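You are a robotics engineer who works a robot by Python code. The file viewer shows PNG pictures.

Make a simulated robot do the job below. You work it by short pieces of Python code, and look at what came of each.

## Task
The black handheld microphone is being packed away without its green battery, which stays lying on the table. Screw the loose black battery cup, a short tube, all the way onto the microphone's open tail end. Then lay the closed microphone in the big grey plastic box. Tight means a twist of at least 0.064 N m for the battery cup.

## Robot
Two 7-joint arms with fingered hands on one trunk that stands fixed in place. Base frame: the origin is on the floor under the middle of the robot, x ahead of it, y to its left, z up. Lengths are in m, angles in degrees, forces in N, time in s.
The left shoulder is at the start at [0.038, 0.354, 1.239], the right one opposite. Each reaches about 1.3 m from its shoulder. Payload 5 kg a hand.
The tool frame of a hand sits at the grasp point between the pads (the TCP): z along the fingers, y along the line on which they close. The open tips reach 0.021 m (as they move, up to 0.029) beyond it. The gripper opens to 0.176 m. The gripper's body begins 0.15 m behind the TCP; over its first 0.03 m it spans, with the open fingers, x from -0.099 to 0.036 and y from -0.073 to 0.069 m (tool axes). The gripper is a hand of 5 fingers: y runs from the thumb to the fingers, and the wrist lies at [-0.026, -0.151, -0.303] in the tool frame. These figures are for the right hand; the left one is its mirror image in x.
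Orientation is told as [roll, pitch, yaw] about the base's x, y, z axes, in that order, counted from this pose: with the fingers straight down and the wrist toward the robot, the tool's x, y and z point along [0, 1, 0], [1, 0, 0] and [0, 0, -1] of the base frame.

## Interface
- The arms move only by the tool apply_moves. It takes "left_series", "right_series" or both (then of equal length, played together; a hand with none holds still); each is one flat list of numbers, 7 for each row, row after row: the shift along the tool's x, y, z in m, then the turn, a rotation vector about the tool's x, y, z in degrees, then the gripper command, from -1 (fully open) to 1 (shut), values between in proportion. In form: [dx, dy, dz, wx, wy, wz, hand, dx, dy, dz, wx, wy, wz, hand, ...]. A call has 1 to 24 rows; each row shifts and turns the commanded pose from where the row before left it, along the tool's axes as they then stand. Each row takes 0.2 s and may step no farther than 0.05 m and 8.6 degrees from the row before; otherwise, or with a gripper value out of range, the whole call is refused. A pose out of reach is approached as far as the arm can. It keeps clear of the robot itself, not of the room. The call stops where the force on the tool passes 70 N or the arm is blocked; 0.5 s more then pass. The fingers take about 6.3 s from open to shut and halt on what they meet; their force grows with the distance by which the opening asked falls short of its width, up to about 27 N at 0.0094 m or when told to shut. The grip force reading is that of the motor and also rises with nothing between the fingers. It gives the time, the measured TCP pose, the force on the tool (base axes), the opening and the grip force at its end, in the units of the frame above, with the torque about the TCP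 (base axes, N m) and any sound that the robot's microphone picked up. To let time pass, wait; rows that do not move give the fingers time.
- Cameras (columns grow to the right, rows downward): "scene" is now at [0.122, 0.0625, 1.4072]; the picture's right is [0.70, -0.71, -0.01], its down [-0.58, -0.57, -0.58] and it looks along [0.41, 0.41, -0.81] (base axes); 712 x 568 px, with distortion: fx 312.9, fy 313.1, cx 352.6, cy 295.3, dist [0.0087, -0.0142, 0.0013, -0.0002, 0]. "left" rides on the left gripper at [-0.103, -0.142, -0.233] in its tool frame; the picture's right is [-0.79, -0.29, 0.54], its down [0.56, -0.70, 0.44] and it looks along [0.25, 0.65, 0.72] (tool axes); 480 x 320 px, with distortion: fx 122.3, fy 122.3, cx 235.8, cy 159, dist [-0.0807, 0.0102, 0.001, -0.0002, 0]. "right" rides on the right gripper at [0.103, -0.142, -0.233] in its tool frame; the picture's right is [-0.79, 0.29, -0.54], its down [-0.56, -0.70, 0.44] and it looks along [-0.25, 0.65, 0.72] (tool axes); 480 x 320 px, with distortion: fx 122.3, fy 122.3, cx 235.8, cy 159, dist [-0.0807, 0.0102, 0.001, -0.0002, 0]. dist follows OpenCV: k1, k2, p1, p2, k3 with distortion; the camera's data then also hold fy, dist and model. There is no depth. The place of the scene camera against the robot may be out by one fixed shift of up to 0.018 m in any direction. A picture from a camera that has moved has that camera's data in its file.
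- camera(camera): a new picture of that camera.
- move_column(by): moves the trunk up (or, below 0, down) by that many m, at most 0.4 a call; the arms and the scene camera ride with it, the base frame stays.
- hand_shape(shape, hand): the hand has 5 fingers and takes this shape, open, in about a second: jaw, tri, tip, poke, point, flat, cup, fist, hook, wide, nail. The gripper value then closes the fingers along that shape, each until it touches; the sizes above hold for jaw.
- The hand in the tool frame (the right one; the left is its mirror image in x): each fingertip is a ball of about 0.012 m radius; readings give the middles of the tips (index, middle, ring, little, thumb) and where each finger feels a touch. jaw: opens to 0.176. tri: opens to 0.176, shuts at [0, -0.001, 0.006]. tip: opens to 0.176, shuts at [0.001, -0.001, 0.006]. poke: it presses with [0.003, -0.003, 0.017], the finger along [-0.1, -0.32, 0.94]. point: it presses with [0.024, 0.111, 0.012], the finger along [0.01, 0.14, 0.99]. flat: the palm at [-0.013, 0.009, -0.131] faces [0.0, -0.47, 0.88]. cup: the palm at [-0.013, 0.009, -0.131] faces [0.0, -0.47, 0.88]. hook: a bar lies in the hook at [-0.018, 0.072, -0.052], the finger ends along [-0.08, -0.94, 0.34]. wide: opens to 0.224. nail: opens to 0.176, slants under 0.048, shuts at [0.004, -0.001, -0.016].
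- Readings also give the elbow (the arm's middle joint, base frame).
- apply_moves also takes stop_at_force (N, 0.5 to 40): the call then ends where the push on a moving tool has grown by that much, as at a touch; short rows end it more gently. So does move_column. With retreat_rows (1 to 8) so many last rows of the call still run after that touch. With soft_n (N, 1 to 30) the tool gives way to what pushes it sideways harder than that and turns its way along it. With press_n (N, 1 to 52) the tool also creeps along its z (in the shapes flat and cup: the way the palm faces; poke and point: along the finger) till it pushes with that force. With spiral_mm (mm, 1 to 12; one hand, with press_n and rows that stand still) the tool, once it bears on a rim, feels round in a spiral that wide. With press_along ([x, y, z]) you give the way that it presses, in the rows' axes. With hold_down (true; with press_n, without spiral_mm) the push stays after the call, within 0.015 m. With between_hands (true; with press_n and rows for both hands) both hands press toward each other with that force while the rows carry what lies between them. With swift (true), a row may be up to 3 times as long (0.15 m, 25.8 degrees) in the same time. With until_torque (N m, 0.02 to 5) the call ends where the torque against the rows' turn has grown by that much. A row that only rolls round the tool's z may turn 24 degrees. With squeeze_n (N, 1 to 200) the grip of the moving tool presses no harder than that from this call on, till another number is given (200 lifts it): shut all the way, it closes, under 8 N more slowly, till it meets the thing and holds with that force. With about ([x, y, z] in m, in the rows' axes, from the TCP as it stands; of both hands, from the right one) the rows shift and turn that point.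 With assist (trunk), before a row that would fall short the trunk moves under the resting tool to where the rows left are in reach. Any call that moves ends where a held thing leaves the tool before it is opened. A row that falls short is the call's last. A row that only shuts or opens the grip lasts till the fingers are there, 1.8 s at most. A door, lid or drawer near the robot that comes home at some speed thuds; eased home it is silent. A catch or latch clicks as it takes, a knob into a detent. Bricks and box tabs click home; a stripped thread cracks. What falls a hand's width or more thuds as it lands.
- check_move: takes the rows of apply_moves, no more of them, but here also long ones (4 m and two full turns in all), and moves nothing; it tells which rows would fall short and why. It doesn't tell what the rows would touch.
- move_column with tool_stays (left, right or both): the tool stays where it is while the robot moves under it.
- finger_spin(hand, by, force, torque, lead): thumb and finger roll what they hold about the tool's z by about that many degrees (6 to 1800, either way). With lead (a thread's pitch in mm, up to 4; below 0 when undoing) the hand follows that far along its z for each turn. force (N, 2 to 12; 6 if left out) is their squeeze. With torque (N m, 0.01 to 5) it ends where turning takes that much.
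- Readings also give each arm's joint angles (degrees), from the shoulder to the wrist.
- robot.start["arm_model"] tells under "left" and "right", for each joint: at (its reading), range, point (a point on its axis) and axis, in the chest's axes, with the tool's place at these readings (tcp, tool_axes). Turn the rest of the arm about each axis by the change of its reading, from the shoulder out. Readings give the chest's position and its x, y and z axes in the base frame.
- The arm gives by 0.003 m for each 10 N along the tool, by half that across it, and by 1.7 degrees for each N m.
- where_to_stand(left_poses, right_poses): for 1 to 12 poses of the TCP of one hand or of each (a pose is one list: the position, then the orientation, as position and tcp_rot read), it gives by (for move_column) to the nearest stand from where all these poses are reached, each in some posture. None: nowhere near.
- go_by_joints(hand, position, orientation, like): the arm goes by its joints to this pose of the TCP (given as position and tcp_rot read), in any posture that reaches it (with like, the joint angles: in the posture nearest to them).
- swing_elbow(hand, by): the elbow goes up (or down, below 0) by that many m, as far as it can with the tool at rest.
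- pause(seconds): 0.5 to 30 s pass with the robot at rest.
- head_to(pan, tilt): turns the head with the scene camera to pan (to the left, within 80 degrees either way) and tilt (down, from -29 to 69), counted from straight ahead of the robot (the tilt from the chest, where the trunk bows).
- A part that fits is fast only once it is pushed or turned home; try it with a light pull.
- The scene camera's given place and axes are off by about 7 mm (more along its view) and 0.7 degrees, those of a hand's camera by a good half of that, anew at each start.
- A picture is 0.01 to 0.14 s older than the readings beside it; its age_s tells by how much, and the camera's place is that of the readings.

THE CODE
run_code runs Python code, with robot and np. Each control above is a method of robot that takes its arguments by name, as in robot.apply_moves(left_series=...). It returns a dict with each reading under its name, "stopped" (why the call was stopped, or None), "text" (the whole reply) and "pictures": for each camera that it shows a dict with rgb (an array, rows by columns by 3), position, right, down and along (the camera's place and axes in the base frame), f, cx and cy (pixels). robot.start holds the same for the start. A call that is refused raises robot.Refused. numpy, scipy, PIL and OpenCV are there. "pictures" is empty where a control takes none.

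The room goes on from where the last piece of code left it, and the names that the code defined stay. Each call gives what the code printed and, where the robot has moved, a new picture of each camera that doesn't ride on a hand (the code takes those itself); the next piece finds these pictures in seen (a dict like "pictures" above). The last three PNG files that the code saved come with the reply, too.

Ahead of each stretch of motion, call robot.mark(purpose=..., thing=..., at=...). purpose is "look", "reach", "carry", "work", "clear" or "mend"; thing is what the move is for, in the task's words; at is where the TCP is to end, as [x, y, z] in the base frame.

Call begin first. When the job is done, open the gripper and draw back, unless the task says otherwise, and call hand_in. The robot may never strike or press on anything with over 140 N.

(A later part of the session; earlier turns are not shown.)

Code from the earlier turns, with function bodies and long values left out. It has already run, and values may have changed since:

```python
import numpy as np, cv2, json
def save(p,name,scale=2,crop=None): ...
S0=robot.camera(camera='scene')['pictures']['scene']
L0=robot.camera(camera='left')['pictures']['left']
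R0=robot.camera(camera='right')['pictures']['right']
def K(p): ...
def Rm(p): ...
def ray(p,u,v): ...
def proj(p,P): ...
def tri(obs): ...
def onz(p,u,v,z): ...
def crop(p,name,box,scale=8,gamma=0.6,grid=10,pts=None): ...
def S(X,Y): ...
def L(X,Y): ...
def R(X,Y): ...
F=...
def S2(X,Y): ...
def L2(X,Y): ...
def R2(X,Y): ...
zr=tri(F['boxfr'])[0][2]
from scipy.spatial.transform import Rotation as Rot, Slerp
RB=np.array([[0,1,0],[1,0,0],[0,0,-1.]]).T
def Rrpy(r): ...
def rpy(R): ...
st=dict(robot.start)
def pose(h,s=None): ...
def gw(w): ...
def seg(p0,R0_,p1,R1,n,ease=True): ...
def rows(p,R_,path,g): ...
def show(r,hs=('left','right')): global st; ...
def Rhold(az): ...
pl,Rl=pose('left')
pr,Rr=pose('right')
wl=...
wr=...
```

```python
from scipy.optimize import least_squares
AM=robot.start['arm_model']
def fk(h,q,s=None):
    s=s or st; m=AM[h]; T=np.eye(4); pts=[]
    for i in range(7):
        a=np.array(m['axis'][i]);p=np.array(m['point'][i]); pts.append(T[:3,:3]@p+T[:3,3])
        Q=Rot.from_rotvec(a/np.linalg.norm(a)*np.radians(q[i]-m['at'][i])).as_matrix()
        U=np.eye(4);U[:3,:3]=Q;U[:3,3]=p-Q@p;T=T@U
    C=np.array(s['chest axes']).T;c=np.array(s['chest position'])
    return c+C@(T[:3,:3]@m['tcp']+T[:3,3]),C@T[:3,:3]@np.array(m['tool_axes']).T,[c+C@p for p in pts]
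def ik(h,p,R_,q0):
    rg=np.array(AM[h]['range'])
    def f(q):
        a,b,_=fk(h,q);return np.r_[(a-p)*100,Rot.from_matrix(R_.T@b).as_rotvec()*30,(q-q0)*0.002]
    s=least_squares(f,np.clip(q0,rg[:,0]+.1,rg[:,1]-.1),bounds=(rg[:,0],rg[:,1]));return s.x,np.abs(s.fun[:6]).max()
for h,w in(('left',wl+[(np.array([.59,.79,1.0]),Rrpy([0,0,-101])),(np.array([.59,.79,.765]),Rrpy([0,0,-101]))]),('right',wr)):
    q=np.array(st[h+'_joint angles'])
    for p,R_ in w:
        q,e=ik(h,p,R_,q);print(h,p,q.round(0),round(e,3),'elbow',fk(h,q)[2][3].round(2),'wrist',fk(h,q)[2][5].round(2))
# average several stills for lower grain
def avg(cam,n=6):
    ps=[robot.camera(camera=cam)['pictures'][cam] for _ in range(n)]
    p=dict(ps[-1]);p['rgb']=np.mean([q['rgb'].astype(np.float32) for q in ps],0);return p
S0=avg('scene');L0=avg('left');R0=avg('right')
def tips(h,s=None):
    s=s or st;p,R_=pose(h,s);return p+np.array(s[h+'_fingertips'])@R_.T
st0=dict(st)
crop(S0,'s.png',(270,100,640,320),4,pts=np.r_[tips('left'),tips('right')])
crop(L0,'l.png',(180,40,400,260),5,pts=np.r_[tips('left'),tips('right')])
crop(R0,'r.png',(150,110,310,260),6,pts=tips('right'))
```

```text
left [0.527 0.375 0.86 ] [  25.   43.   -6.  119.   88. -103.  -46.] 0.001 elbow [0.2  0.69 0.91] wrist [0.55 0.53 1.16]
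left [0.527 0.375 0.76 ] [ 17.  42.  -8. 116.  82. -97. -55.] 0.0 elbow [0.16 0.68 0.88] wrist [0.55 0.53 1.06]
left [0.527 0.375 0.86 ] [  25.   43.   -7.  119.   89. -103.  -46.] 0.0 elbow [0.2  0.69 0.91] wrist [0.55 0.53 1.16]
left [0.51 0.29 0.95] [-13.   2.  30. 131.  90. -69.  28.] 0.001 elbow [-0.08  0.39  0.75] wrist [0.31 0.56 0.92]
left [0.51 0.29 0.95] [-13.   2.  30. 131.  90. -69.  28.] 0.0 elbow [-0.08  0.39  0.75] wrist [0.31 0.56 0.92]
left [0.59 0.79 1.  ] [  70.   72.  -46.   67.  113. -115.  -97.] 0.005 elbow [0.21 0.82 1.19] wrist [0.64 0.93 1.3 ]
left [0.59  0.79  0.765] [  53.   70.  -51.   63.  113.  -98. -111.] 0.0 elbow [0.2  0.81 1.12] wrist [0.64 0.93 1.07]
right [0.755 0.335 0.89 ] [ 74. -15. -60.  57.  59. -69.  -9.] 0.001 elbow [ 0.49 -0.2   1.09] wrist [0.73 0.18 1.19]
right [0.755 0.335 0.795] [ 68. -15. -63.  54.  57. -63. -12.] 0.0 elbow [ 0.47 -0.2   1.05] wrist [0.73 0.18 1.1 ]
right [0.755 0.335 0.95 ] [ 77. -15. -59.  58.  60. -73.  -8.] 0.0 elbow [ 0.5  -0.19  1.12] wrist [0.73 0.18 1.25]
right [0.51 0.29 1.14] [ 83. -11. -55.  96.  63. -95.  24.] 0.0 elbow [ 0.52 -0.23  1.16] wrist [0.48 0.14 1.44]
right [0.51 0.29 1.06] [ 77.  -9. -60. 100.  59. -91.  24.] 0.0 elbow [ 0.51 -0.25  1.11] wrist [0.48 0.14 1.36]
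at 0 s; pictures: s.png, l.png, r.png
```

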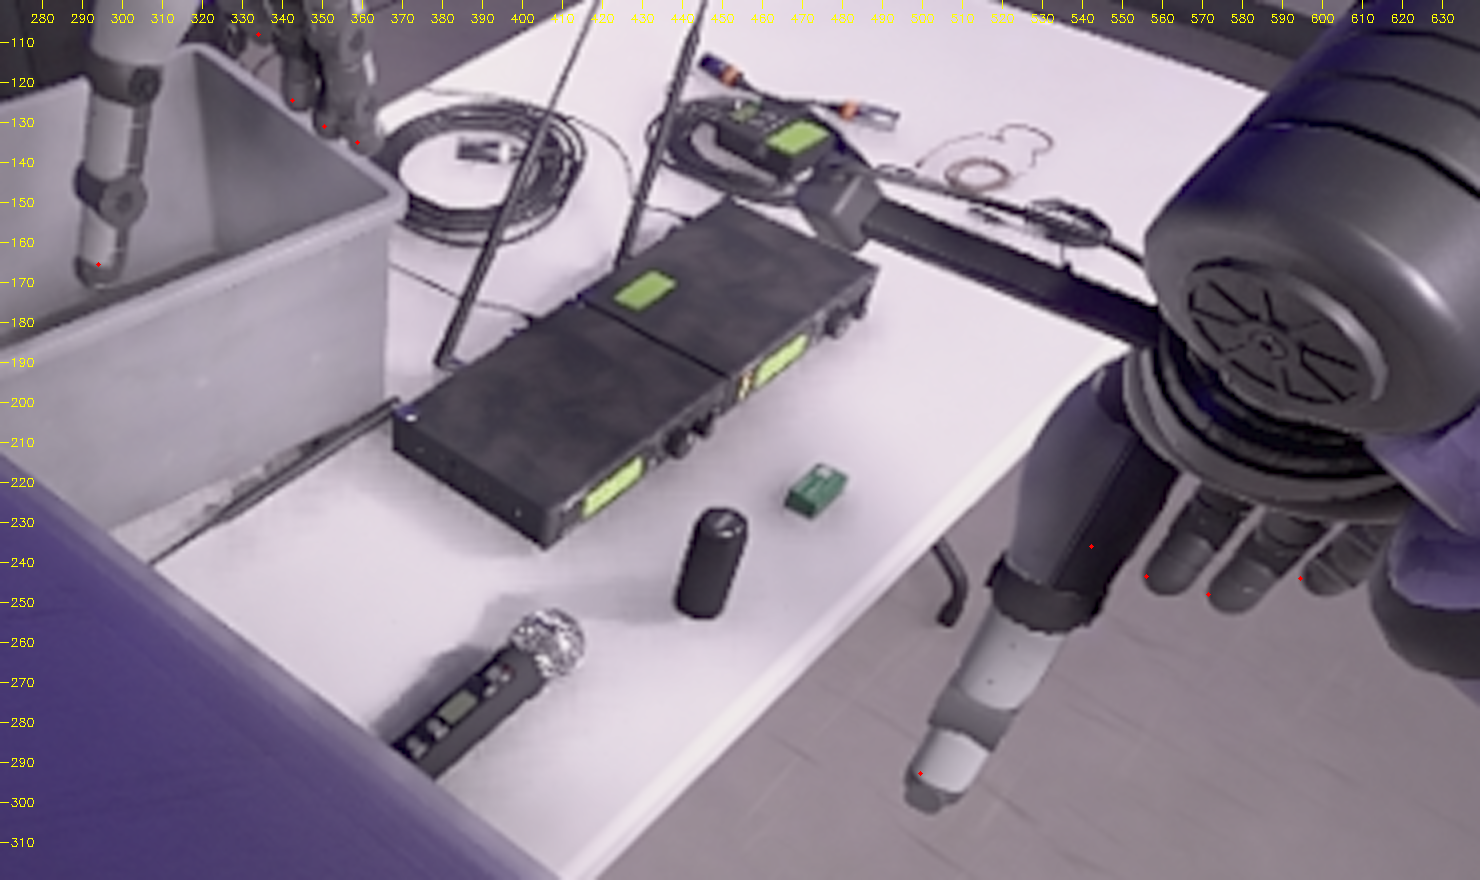

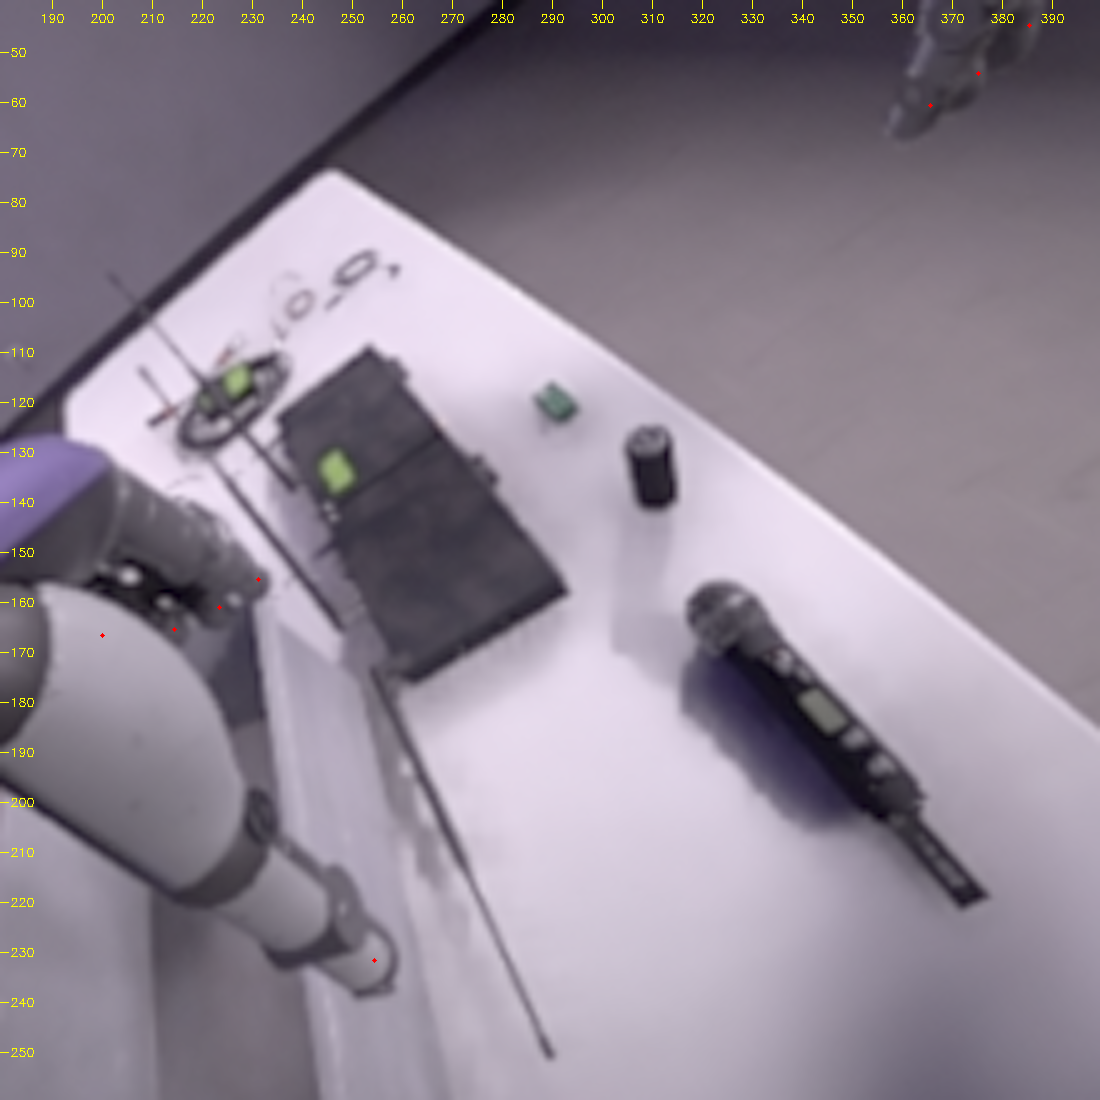

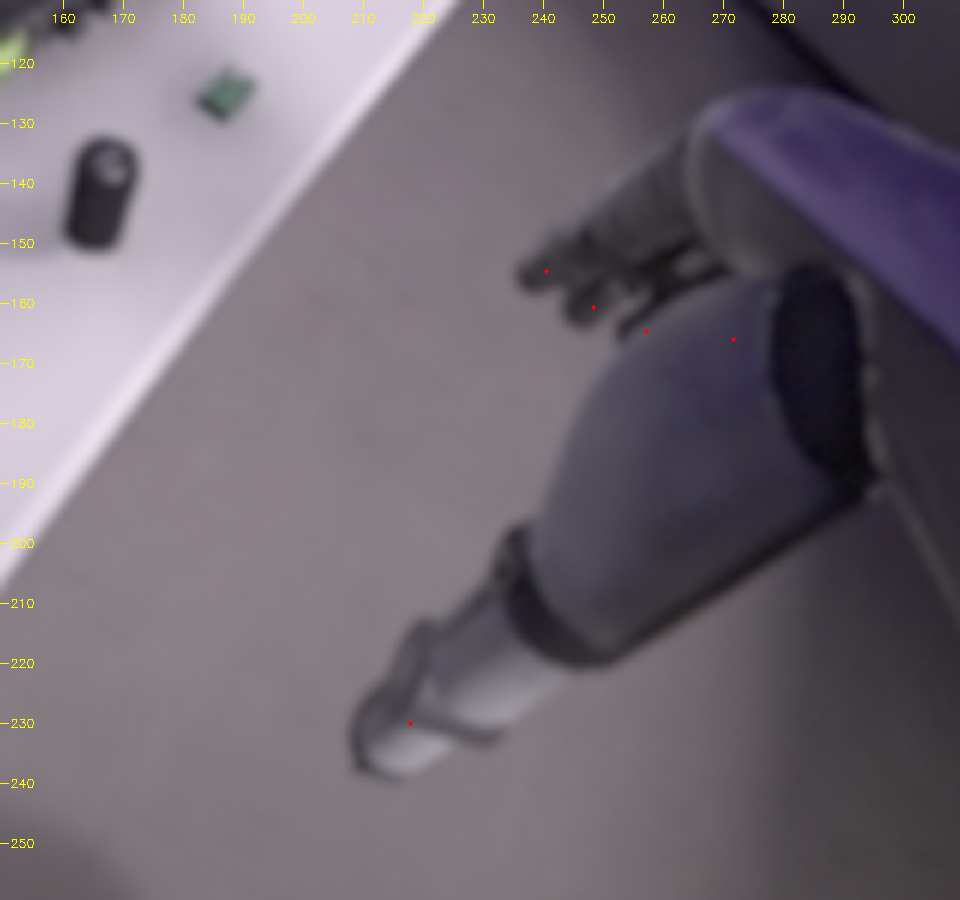

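```python
def bez(P,R0_,R1,n,rs=(0,1)):
    P=[np.array(p,float) for p in P]; sl=Slerp([0,1],Rot.from_matrix([R0_,R1])); out=[]
    for i in range(1,n+1):
        t=i/n; t=0.5*t+0.5*(3*t*t-2*t**3); Q=P
        while len(Q)>1: Q=[a+(b-a)*t for a,b in zip(Q,Q[1:])]
        out.append((Q[0],sl(float(np.clip((t-rs[0])/(rs[1]-rs[0]),0,1))).as_matrix()))
    return out
robot.mark(purpose='reach',thing='black battery cup and black handheld microphone',at=[.755,.335,.86])
show(robot.hand_shape(shape='tip',hand='right'),['right'])
pl,Rl=pose('left');pr,Rr=pose('right')
n=18
PL=bez([pl,[.535,.39,1.0],[.527,.375,.84]],Rl,Rrpy([0,0,-90]),n)
PR=bez([pr,[.745,.31,.94],[.755,.335,.86]],Rr,Rrpy([0,0,65]),n)
r=robot.apply_moves(left_series=rows(pl,Rl,PL,gw(.075)),right_series=rows(pr,Rr,PR,gw(.07)))
show(r); st1=dict(st)
S1=avg('scene');L1=avg('left');R1=avg('right')
crop(L1,'l.png',(120,60,400,320),4,pts=tips('left'))
crop(R1,'r.png',(100,60,340,300),4,pts=tips('right'))
crop(S1,'s.png',(320,150,560,330),5,pts=np.r_[tips('left'),tips('right')])
```

```text
t 0.9 stopped None
  right_position [0.6531, 0.112, 0.939]
  right_tcp_rot [-0.1, 0.1, -0.2]
  right_wrist_force [-1.2, 0.0, 0.3]
  right_torque [-0.02, -0.08, -0.02]
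  right_width 0.1686
  right_finger_force 0.0
  right_shape tip
  right_fingertips [[0.0012, 0.0998, 0.0043], [-0.0152, -0.0065, -0.0745], [-0.0438, -0.0132, -0.0931], [-0.0648, -0.0162, -0.098], [0.0, -0.1002, 0.0037]]
  right_joint angles [74.2, 2.8, -70.5, 107.6, 34.2, -113.0, 82.0]
  right_elbow [0.5126, -0.3448, 1.0781]
  trunk travel left (down, up) [-0.398, 0.403]
  chest position [0.0348, -0.0003, 1.2393]
  chest axes [[0.9963, 0.0, -0.0854], [0.0, 1.0, -0.0002], [0.0854, 0.0002, 0.9963]]
  head pan, tilt [44.6, 53.9]
t 6.0 stopped None
  left_position [0.5248, 0.3748, 0.8405]
  left_tcp_rot [0.0, 0.1, -89.9]
  left_wrist_force [-0.9, -0.5, -0.1]
  left_torque [0.0, -0.03, -0.02]
  left_width 0.0737
  left_finger_force 0.0
  left_shape jaw
  left_fingertips [[-0.0101, 0.0492, 0.0072], [0.0191, 0.05, 0.0073], [0.0472, 0.0517, 0.0009], [0.075, 0.0546, -0.021], [0.0002, -0.0515, 0.0053]]
  left_joint angles [24.6, 54.3, -13.9, 121.7, 93.2, -90.0, -46.7]
  left_elbow [0.1764, 0.7544, 0.9689]
  right_position [0.754, 0.3351, 0.8613]
  right_tcp_rot [-0.2, -0.1, 64.9]
  right_wrist_force [0.8, -0.3, -0.4]
  right_torque [0.0, 0.04, 0.0]
  right_width 0.0669
  right_finger_force 0.0
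  right_shape tip
  right_fingertips [[-0.0006, 0.0473, 0.0067], [-0.0151, -0.0069, -0.0819], [-0.0439, -0.0121, -0.0973], [-0.0641, -0.0132, -0.1078], [-0.0004, -0.0488, 0.0047]]
  right_joint angles [86.4, -8.8, -86.8, 63.9, 74.6, -53.6, 9.3]
  right_elbow [0.5238, -0.2431, 1.1769]
  left joints allow a turn about the tool's z of [120.0, -70.0]
  right joints allow a turn about the tool's z of [70.0, -40.0]
  trunk travel left (down, up) [-0.398, 0.403]
  chest position [0.035, -0.0004, 1.2392]
  chest axes [[0.9963, 0.0, -0.0856], [0.0, 1.0, -0.0001], [0.0856, 0.0001, 0.9963]]
  head pan, tilt [44.6, 53.9]
at 6 s; pictures: scene, l.png, r.png, s.png
```

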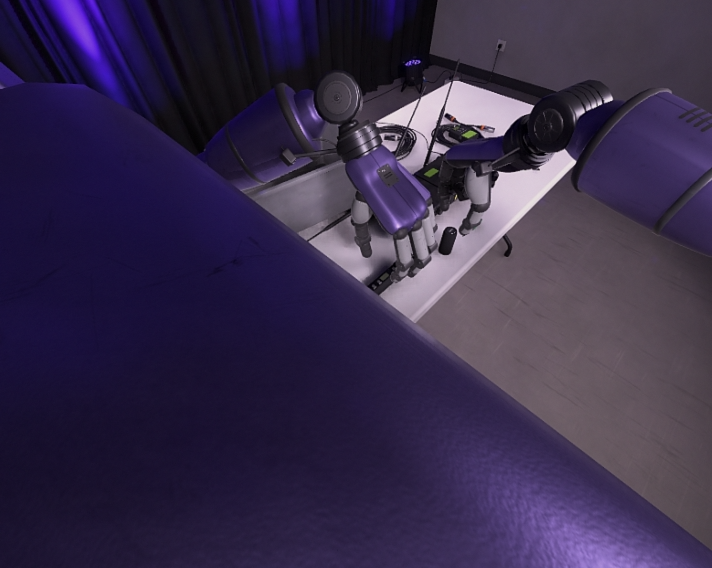

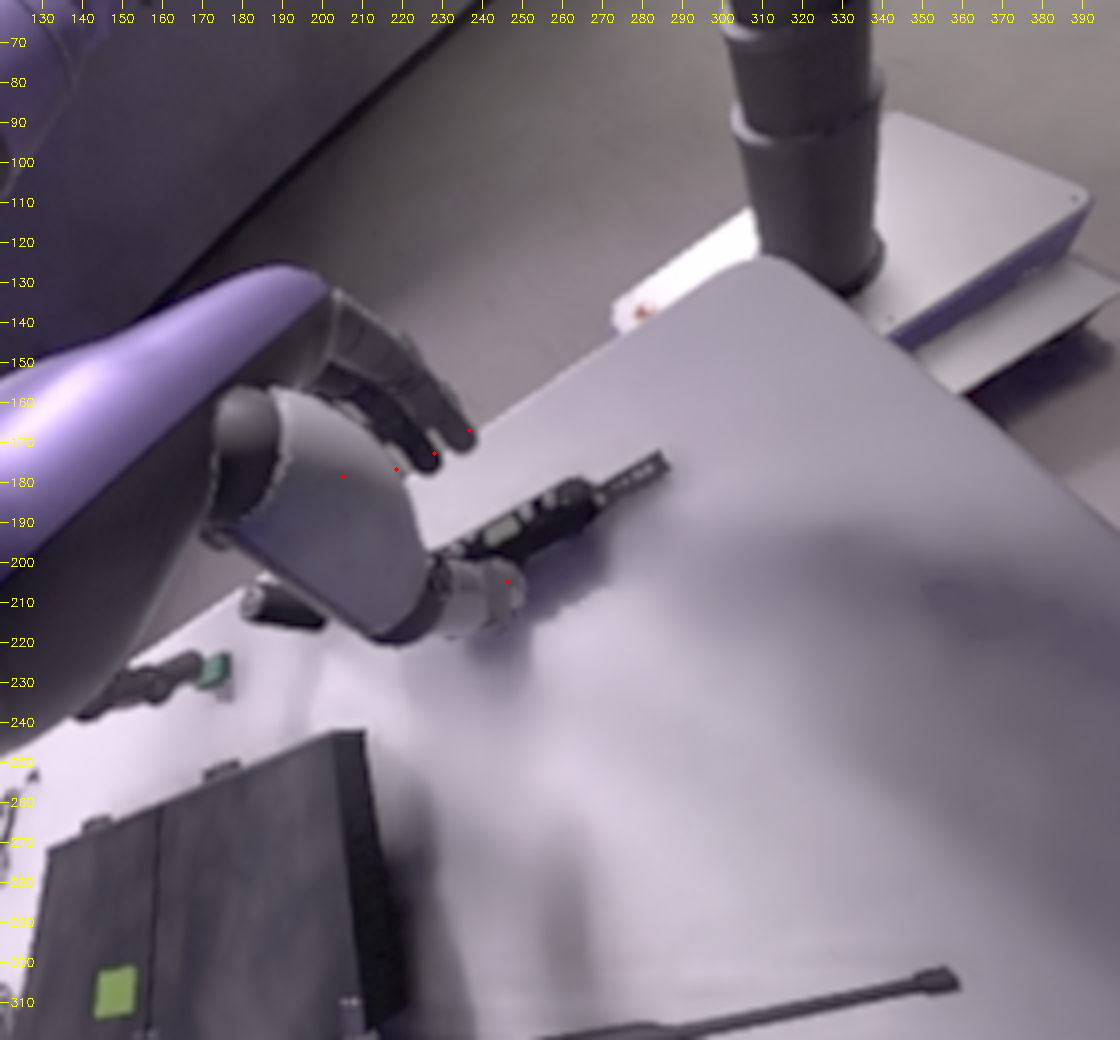

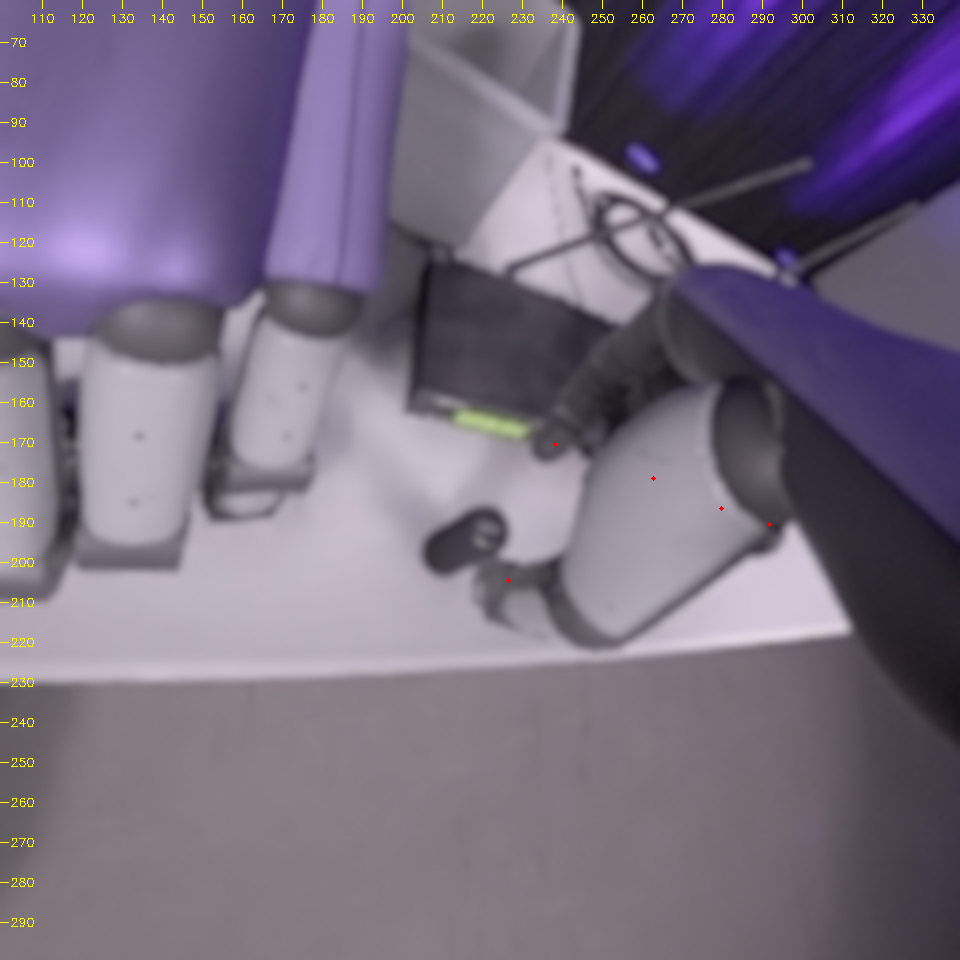

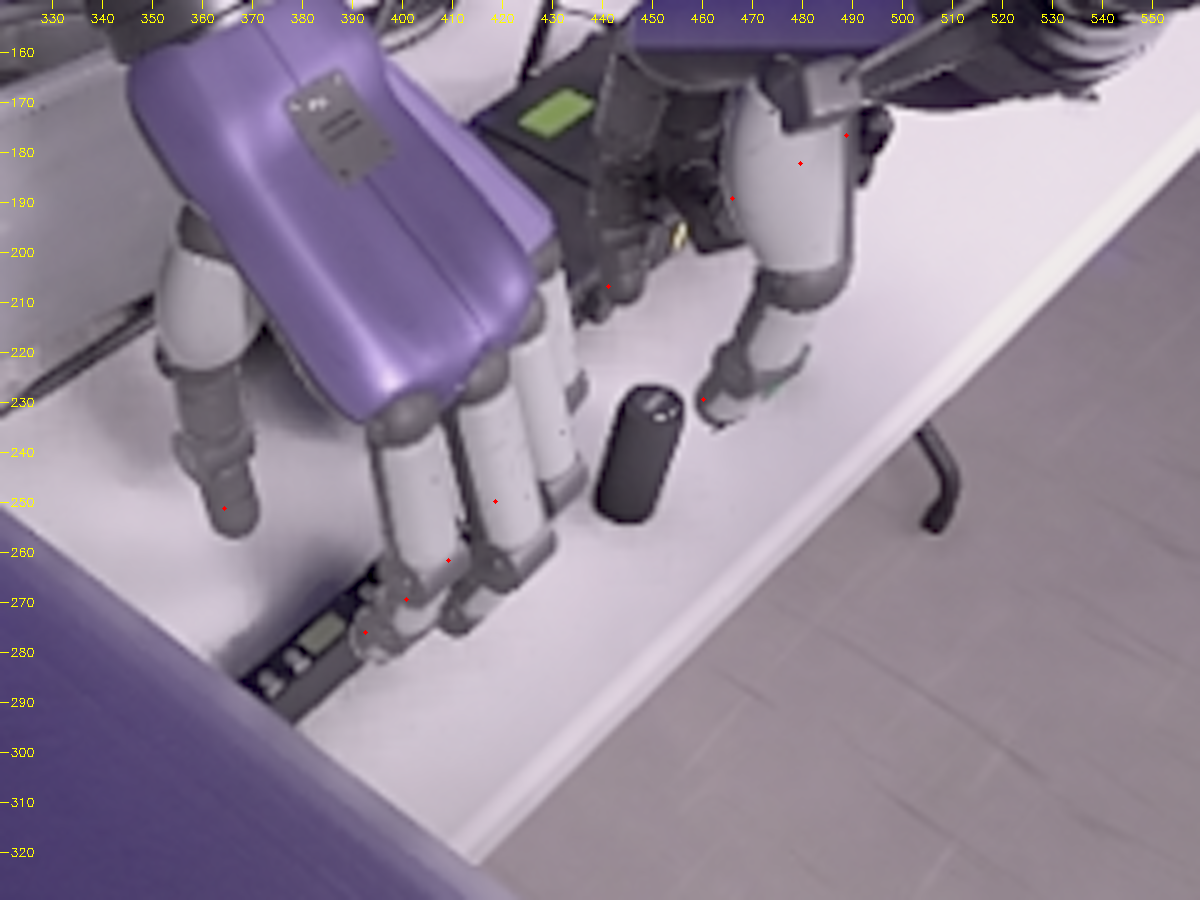

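```python
crop(L1,'l.png',(165,160,300,255),10)
crop(R1,'r.png',(190,85,300,215),8)
crop(L1,'s.png',(0,0,480,320),3)
```

```text
at 6 s; pictures: l.png, r.png, s.png
```

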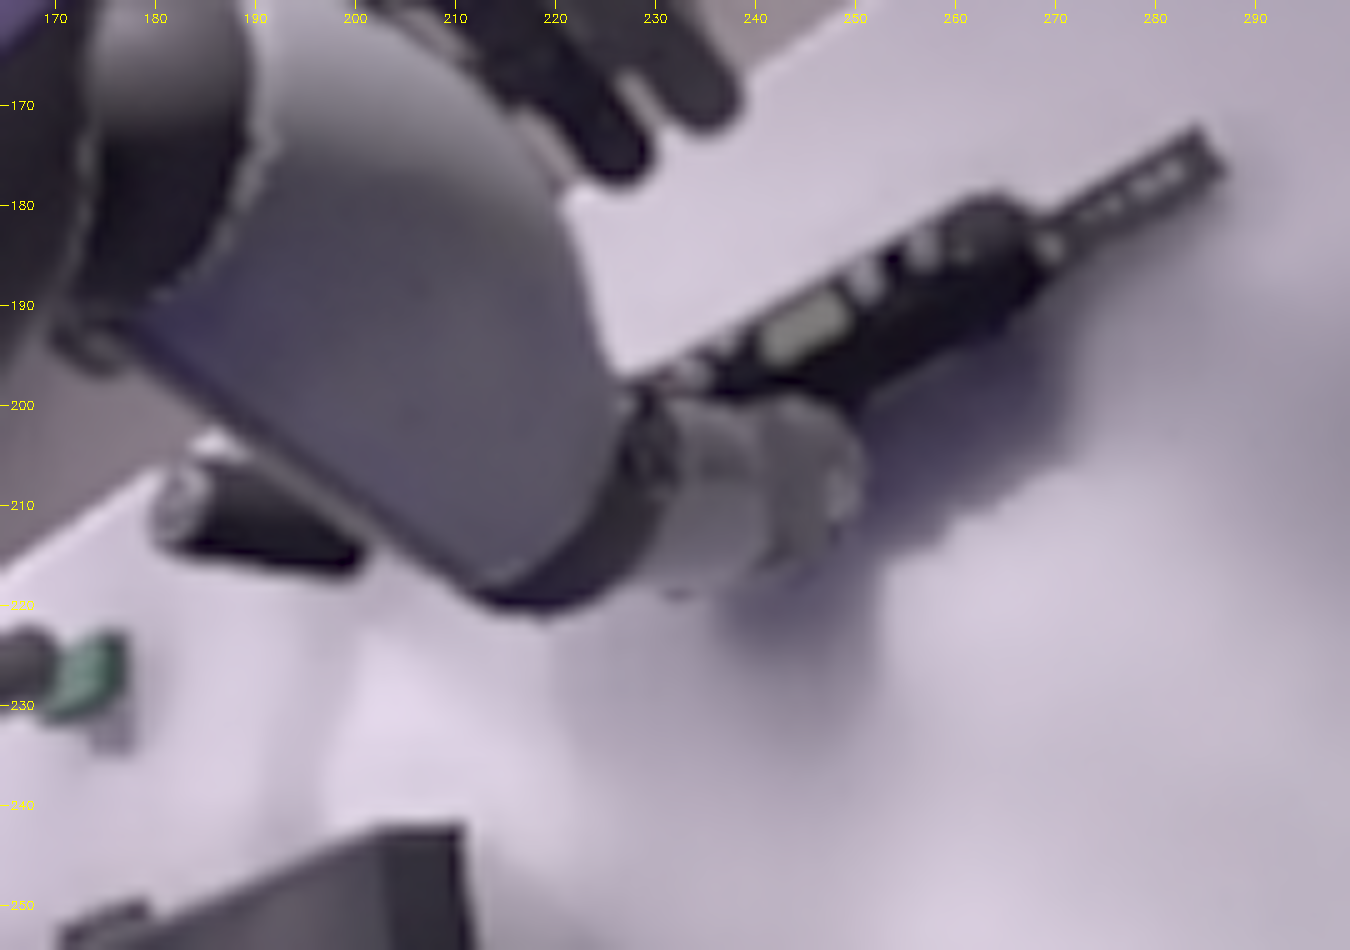

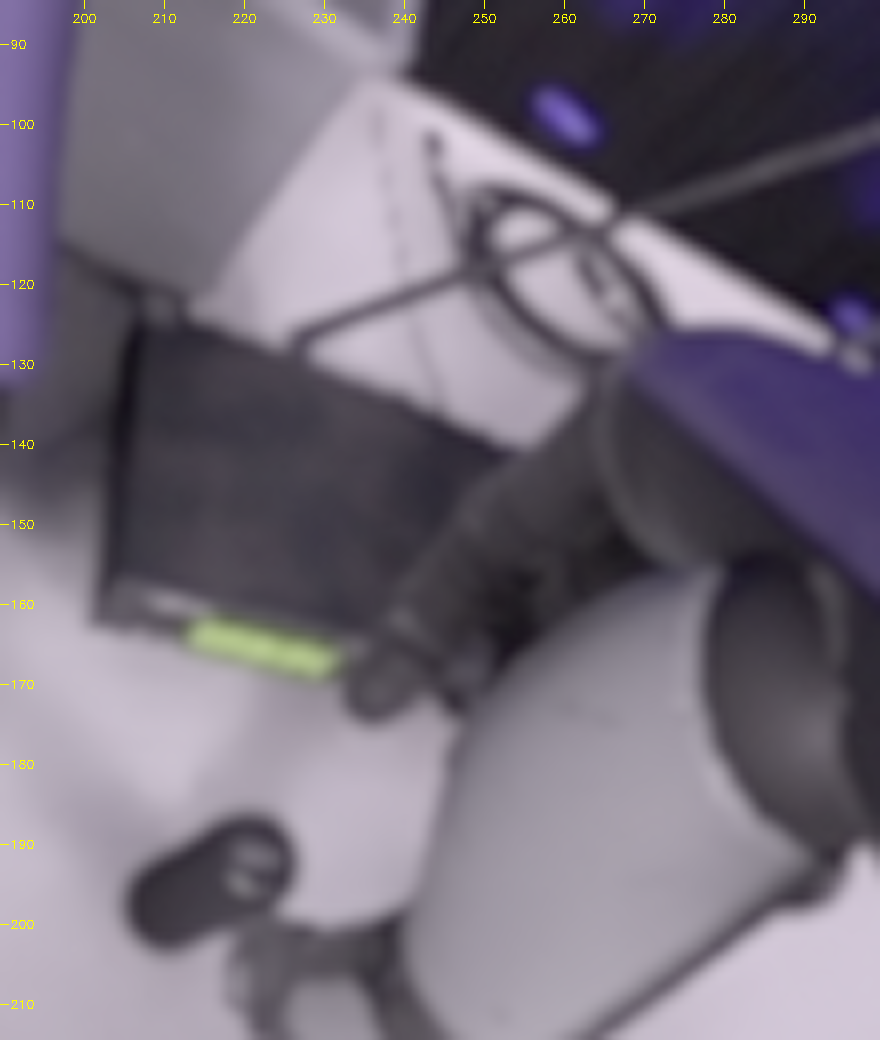

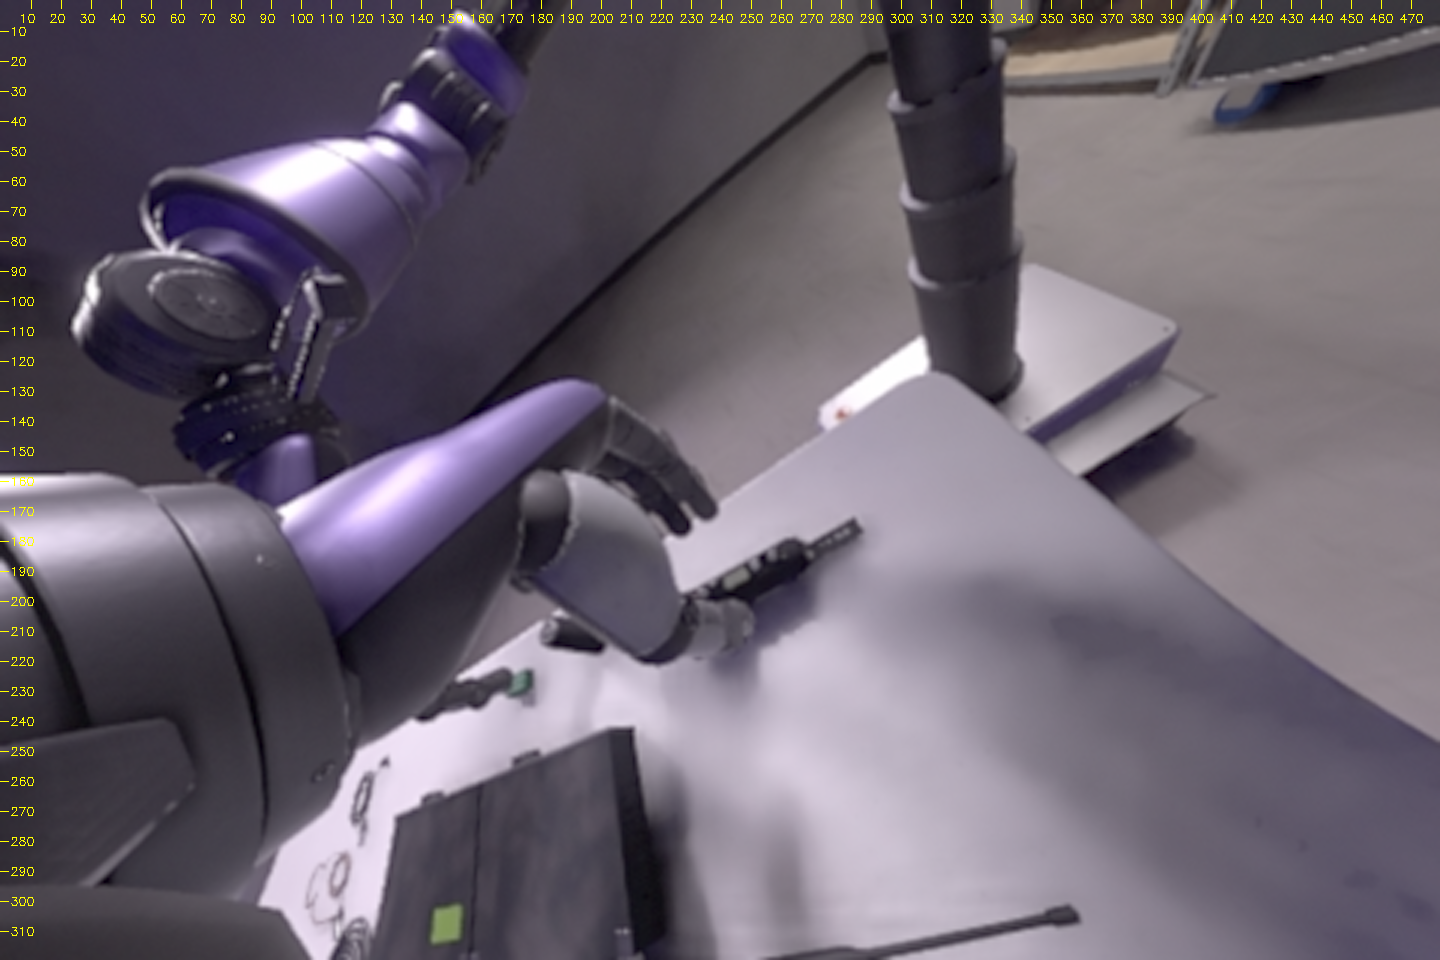

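```python
for p,c in((S0,'s'),(S1,'s'),(L0,'l'),(L1,'l'),(R0,'r'),(R1,'r')): p['cam']=c
def L3(X,Y): return (L1,165+X/10-.5,160+Y/10-.5)
def R3(X,Y): return (R1,190+X/8-.5,85+Y/8-.5)
def cen(o,rad,kind='g'):
    p,u,v=o;x0,y0=int(round(u))-rad,int(round(v))-rad
    w=p['rgb'][y0:y0+2*rad+1,x0:x0+2*rad+1].astype(float)
    s={'g':w[...,1]-w[...,2],'b':w[...,2]-w[...,1],'r':w[...,0]-w[...,2]}[kind]
    s=np.clip((s-0.3*s.max())/(0.4*s.max()),0,1);Y,X=np.mgrid[:s.shape[0],:s.shape[1]]
    return (p,x0+(s*X).sum()/s.sum(),y0+(s*Y).sum()/s.sum())
F={'batt':[S(1142,178),L(101,95),R(1139,110)],
'rxcorner':[S(462,327),L(126,437),R(732,183),L3(463,823),R3(92,623)],
'display':[S(243,717),L(581,650),R(487,561),L3(805,326)],
'btn1':[S(196,771),L(640,697),R(432,621),L3(866,281)],
'btn2':[S(140,817),L(686,745),R(372,677),L3(923,247)],
'tail':[L(856,995),R(97,955),L3(1212,146)],
'label':[cen(S2(1206,612),10),cen(L2(437,246),7),cen(R2(938,488),10),cen((L1,148.3,307.4),10)],
'disp1':[cen(S(632,167),12),cen(R(850,88),12),cen(R3(262,648),14)],
'disp2':[cen((S0,465,190),10),cen(R2(1095,598),6)],
'pack':[cen((S0,469,133.7),8),cen(L2(337,154),4),cen(R2(1113,379),6)],
'ant2base':[S2(952,703),L2(443,402),R2(632,522),R3(297,343)],
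'anttip':[L2(650,832),(L1,358.6,304.8)],
'light':[cen(S2(1114,63),12,'b'),cen(R2(953,98),9,'b'),R3(855,318)],
'sticker':[cen((R0,180.2,300),8,'r'),cen((L1,280.3,137.4),5,'r')],
'rxfar':[S2(1308,492),L2(376,192),R2(1045,418)],
'rxfar2':[(S0,290+800/4-.5,60+427/4-.5),L2(470,119),R2(1186,528),(L1,131.3,271.8)]}
CAL={c:np.zeros(6) for c in 'slr'}
def cor(p,cal=None):
    x=(cal or CAL)[p['cam']];q=dict(p);Q=Rm(p);U,_,V=np.linalg.svd(Q);Q=U@V
    q['position']=p['position']+Q@x[:3];Q=Q@Rot.from_rotvec(x[3:]).as_matrix()
    q['right'],q['down'],q['along']=Q.T;return q
SIG={'s':np.r_[[.010]*3,[np.radians(.5)]*3],'l':np.r_[[.003]*3,[np.radians(.3)]*3],'r':np.r_[[.003]*3,[np.radians(.3)]*3]}
def ba(F):
    ks=list(F)
    def f(x):
        cal={c:x[6*i:6*i+6] for i,c in enumerate('slr')};res=[cal[c]/SIG[c] for c in 'slr'];cc={}
        for j,k in enumerate(ks):
            for p,u,v in F[k]:
                if id(p) not in cc: cc[id(p)]=cor(p,cal)
                res.append((proj(cc[id(p)],x[18+3*j:21+3*j])[0]-[u,v])/0.35)
        return np.concatenate(res)
    s=least_squares(f,np.r_[np.zeros(18),np.concatenate([tri(F[k])[0] for k in ks])],loss='soft_l1',x_scale=0.01)
    sd=np.sqrt(np.diag(np.linalg.inv(s.jac.T@s.jac)))
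    for i,c in enumerate('slr'): CAL[c]=s.x[6*i:6*i+6];print(c,(CAL[c][:3]*1000).round(1),np.degrees(CAL[c][3:]).round(2),(sd[6*i:6*i+3]*1000).round(1))
    PT={}
    for j,k in enumerate(ks):
        P=PT[k]=s.x[18+3*j:21+3*j];print(k,P.round(4),(sd[18+3*j:21+3*j]*1000).round(1),[round(float(np.linalg.norm(proj(cor(p),P)[0]-[u,v])),2) for p,u,v in F[k]])
    return PT
PT=ba(F)
from scipy.ndimage import map_coordinates
from scipy.spatial import ConvexHull
def rings(c,a,prof,n=48):
    a=np.array(a,float);a/=np.linalg.norm(a);e=np.cross(a,[0.1,1,0.05]);e/=np.linalg.norm(e);f=np.cross(a,e);t=np.linspace(0,2*np.pi,n,endpoint=False)
    return np.concatenate([np.array(c)+a*h+r*(np.outer(np.cos(t),e)+np.outer(np.sin(t),f)) for h,r in prof])
def sdist(p,P,uv):
    H=ConvexHull(proj(p,P));return (np.array(uv)@H.equations[:,:2].T+H.equations[:,2]).max(1)
E=[[S(*q) for q in[(905,219),(860,228),(836,262),(815,335),(797,400),(786,450),(800,483),(850,499),(895,485),(912,452),(940,370),(966,295),(967,255),(945,228)]],
[L(*q) for q in[(270,136),(236,147),(226,175),(236,225),(247,270),(280,288),(312,277),(319,255),(314,205),(307,153)]],
[R(*q) for q in[(1000,158),(968,177),(957,225),(949,268),(982,293),(1014,282),(1026,240),(1037,195),(1027,168)]],
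[L3(*q) for q in[(151,520),(170,549),(230,560),(300,573),(345,578),(364,560),(160,478),(205,455)]],
[R3(*q) for q in[(250,815),(215,824),(175,848),(138,872),(126,905),(140,938),(170,950),(210,932),(285,897),(297,862),(283,828)]]]
def cupP(x): return rings(x[:3],[0,0,1],[(0,x[4]),(x[3]-.005,x[5]),(x[3],x[5]-.004)])
s=least_squares(lambda x:np.concatenate([sdist(cor(e[0][0]),cupP(x),[o[1:] for o in e]) for e in E]),[.755,.335,.735,.075,.019,.018],x_scale=.001,diff_step=1e-4)
print('cup',s.x.round(4),s.fun.round(1)); CUP=s.x
```

```text
s [-1.1 -4.8 21.9] [-0.11 -0.14  0.24] [4.  3.6 5.7]
l [ 2.9 -1.7 -2.4] [0.42 0.33 0.19] [2.3 1.8 2.1]
r [0.9 0.9 0.8] [-0.03  0.26  0.03] [2.1 1.8 2.2]
batt [0.896  0.3287 0.7488] [4.1 1.9 4.4] [0.08, 0.18, 0.14]
rxcorner [0.7116 0.4389 0.7444] [1.9 1.2 3.5] [0.39, 0.53, 0.19, 0.05, 0.37]
display [0.5333 0.3709 0.779 ] [0.9 1.  3.1] [0.17, 0.11, 0.19, 0.02]
btn1 [0.5118 0.3683 0.7793] [0.8 1.  3.1] [0.25, 0.08, 0.12, 0.22]
btn2 [0.4927 0.3686 0.7789] [0.8 1.  3.1] [0.1, 0.22, 0.3, 0.26]
tail [0.415  0.3722 0.7448] [0.9 1.  3.3] [0.21, 0.02, 0.15]
label [0.9716 0.5485 0.7824] [5.  2.3 4.2] [0.19, 0.12, 0.1, 0.04]
disp1 [0.7788 0.4326 0.7646] [3.9 2.7 5.6] [0.13, 0.17, 0.16]
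disp2 [0.9902 0.4267 0.7652] [25.3 10.9 19.6] [0.14, 0.19]
pack [1.2886 0.6015 0.77  ] [12.6  4.9  6.9] [0.12, 0.03, 0.14]
ant2base [0.8097 0.6273 0.7582] [3.3 2.7 4.1] [0.13, 0.25, 0.58, 0.19]
anttip [0.4343 0.6265 0.7623] [ 0.9  3.4 11. ] [0.28, 0.09]
light [2.8729 2.0365 0.3114] [155.8 114.6  56.3] [0.03, 0.34, 0.61]
sticker [ 0.283  -0.1079  0.2925] [ 4.1  6.5 12.7] [0.08, 0.17]
rxfar [1.1322 0.5779 0.7834] [10.6  4.5  7.4] [1.1, 0.28, 0.69]
rxfar2 [1.1338 0.4274 0.7803] [7.2 2.5 4.7] [0.22, 0.22, 0.36, 0.08]
cup [0.7476 0.3293 0.7417 0.0772 0.0165 0.0159] [-0.1  0.4  0.7  0.6  0.4  0.1  0.5  0.2  0.   0.1  0.2  0.3  0.2  0.3
  0.2  0.6  0.4  0.3 -0.  -0.4 -0.3 -0.4 -0.3 -0.2  0.3 -0.6 -0.4 -0.4
 -0.5  0.1  0.  -0.1  0.5 -0.4 -0.5 -0.3 -0.1 -0.1 -0.3 -0.1  0.  -0.7
  0.2  0.2  0.2  0.2  0.2  0.  -0.4 -0.2 -0.4 -0.5]
at 6 s; pictures: none, as the robot has not moved
```

```python
EM=[[S(*q) for q in[(100,790),(200,703),(300,617),(215,872),(300,800),(390,722)]],
[L(*q) for q in[(540,555),(620,637),(700,720),(470,615),(550,705),(620,785)]],
[R(*q) for q in[(330,664),(430,577),(540,483),(440,712),(530,622),(620,535)]],
[L3(*q) for q in[(720,325),(820,272),(920,219),(890,388),(980,340)]]]
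def micP(x): return rings([.53,x[0],x[1]],[1,x[2],x[3]],[(-.07,x[4]-.07*x[5]),(.07,x[4]+.07*x[5])])
s=least_squares(lambda x:np.concatenate([sdist(cor(e[0][0]),micP(x),[o[1:] for o in e])+(0.2 if e[0][0]['cam']=='s' else .5) for e in EM]),[.37,.76,0.001,0.001,.019,0.001],x_scale=.001)
print('mic',s.x.round(4),s.fun.round(1))
def ctri(obs): return tri([(cor(p),u,v) for p,u,v in obs])
print('tail corners',ctri([L(882,984),R(137,965),L3(1198,123)]),ctri([L(832,1007),R(55,947),L3(1227,170)]))
print('shiny',ctri([R(290,760),L3(1051,247)]))
print('head',ctri([S(472,560),L(405,480),R(708,392)]))
x=s.x;a=np.array([1,x[2],x[3]]);c=np.array([.53,x[0],x[1]])
P=rings(c,a,[(-.05,.018),(-.06,.016),(-.115,.016)],16)
crop(cor(R0),'r.png',(25,190,105,260),14,gamma=.45,pts=P)
crop(cor(L1),'l.png',(240,160,300,205),20,gamma=.45,pts=P)
crop(cor(L0),'s.png',(335,180,390,230),18,gamma=.45,pts=P)
```

```text
mic [ 0.3698  0.7609 -0.0267  0.0855  0.0177 -0.0011] [ 0.7  0.7  0.6 -0.6 -0.3 -0.1 -0.4 -0.   0.3  0.1 -0.2 -0.5 -0.8 -0.9
 -1.2 -0.2 -0.2  0.1  0.6  0.6  0.6  1.3  1. ]
tail corners (array([0.4146, 0.3641, 0.744 ]), [0.0007, 0.0002, 0.0005]) (array([0.4151, 0.3803, 0.7452]), [0.0005, 0.0002, 0.0006])
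shiny (array([0.4656, 0.3763, 0.7537]), [0.0011, 0.0011])
head (array([0.6212, 0.3679, 0.7663]), [0.0024, 0.0018, 0.002])
at 6 s; pictures: r.png, l.png, s.png
```

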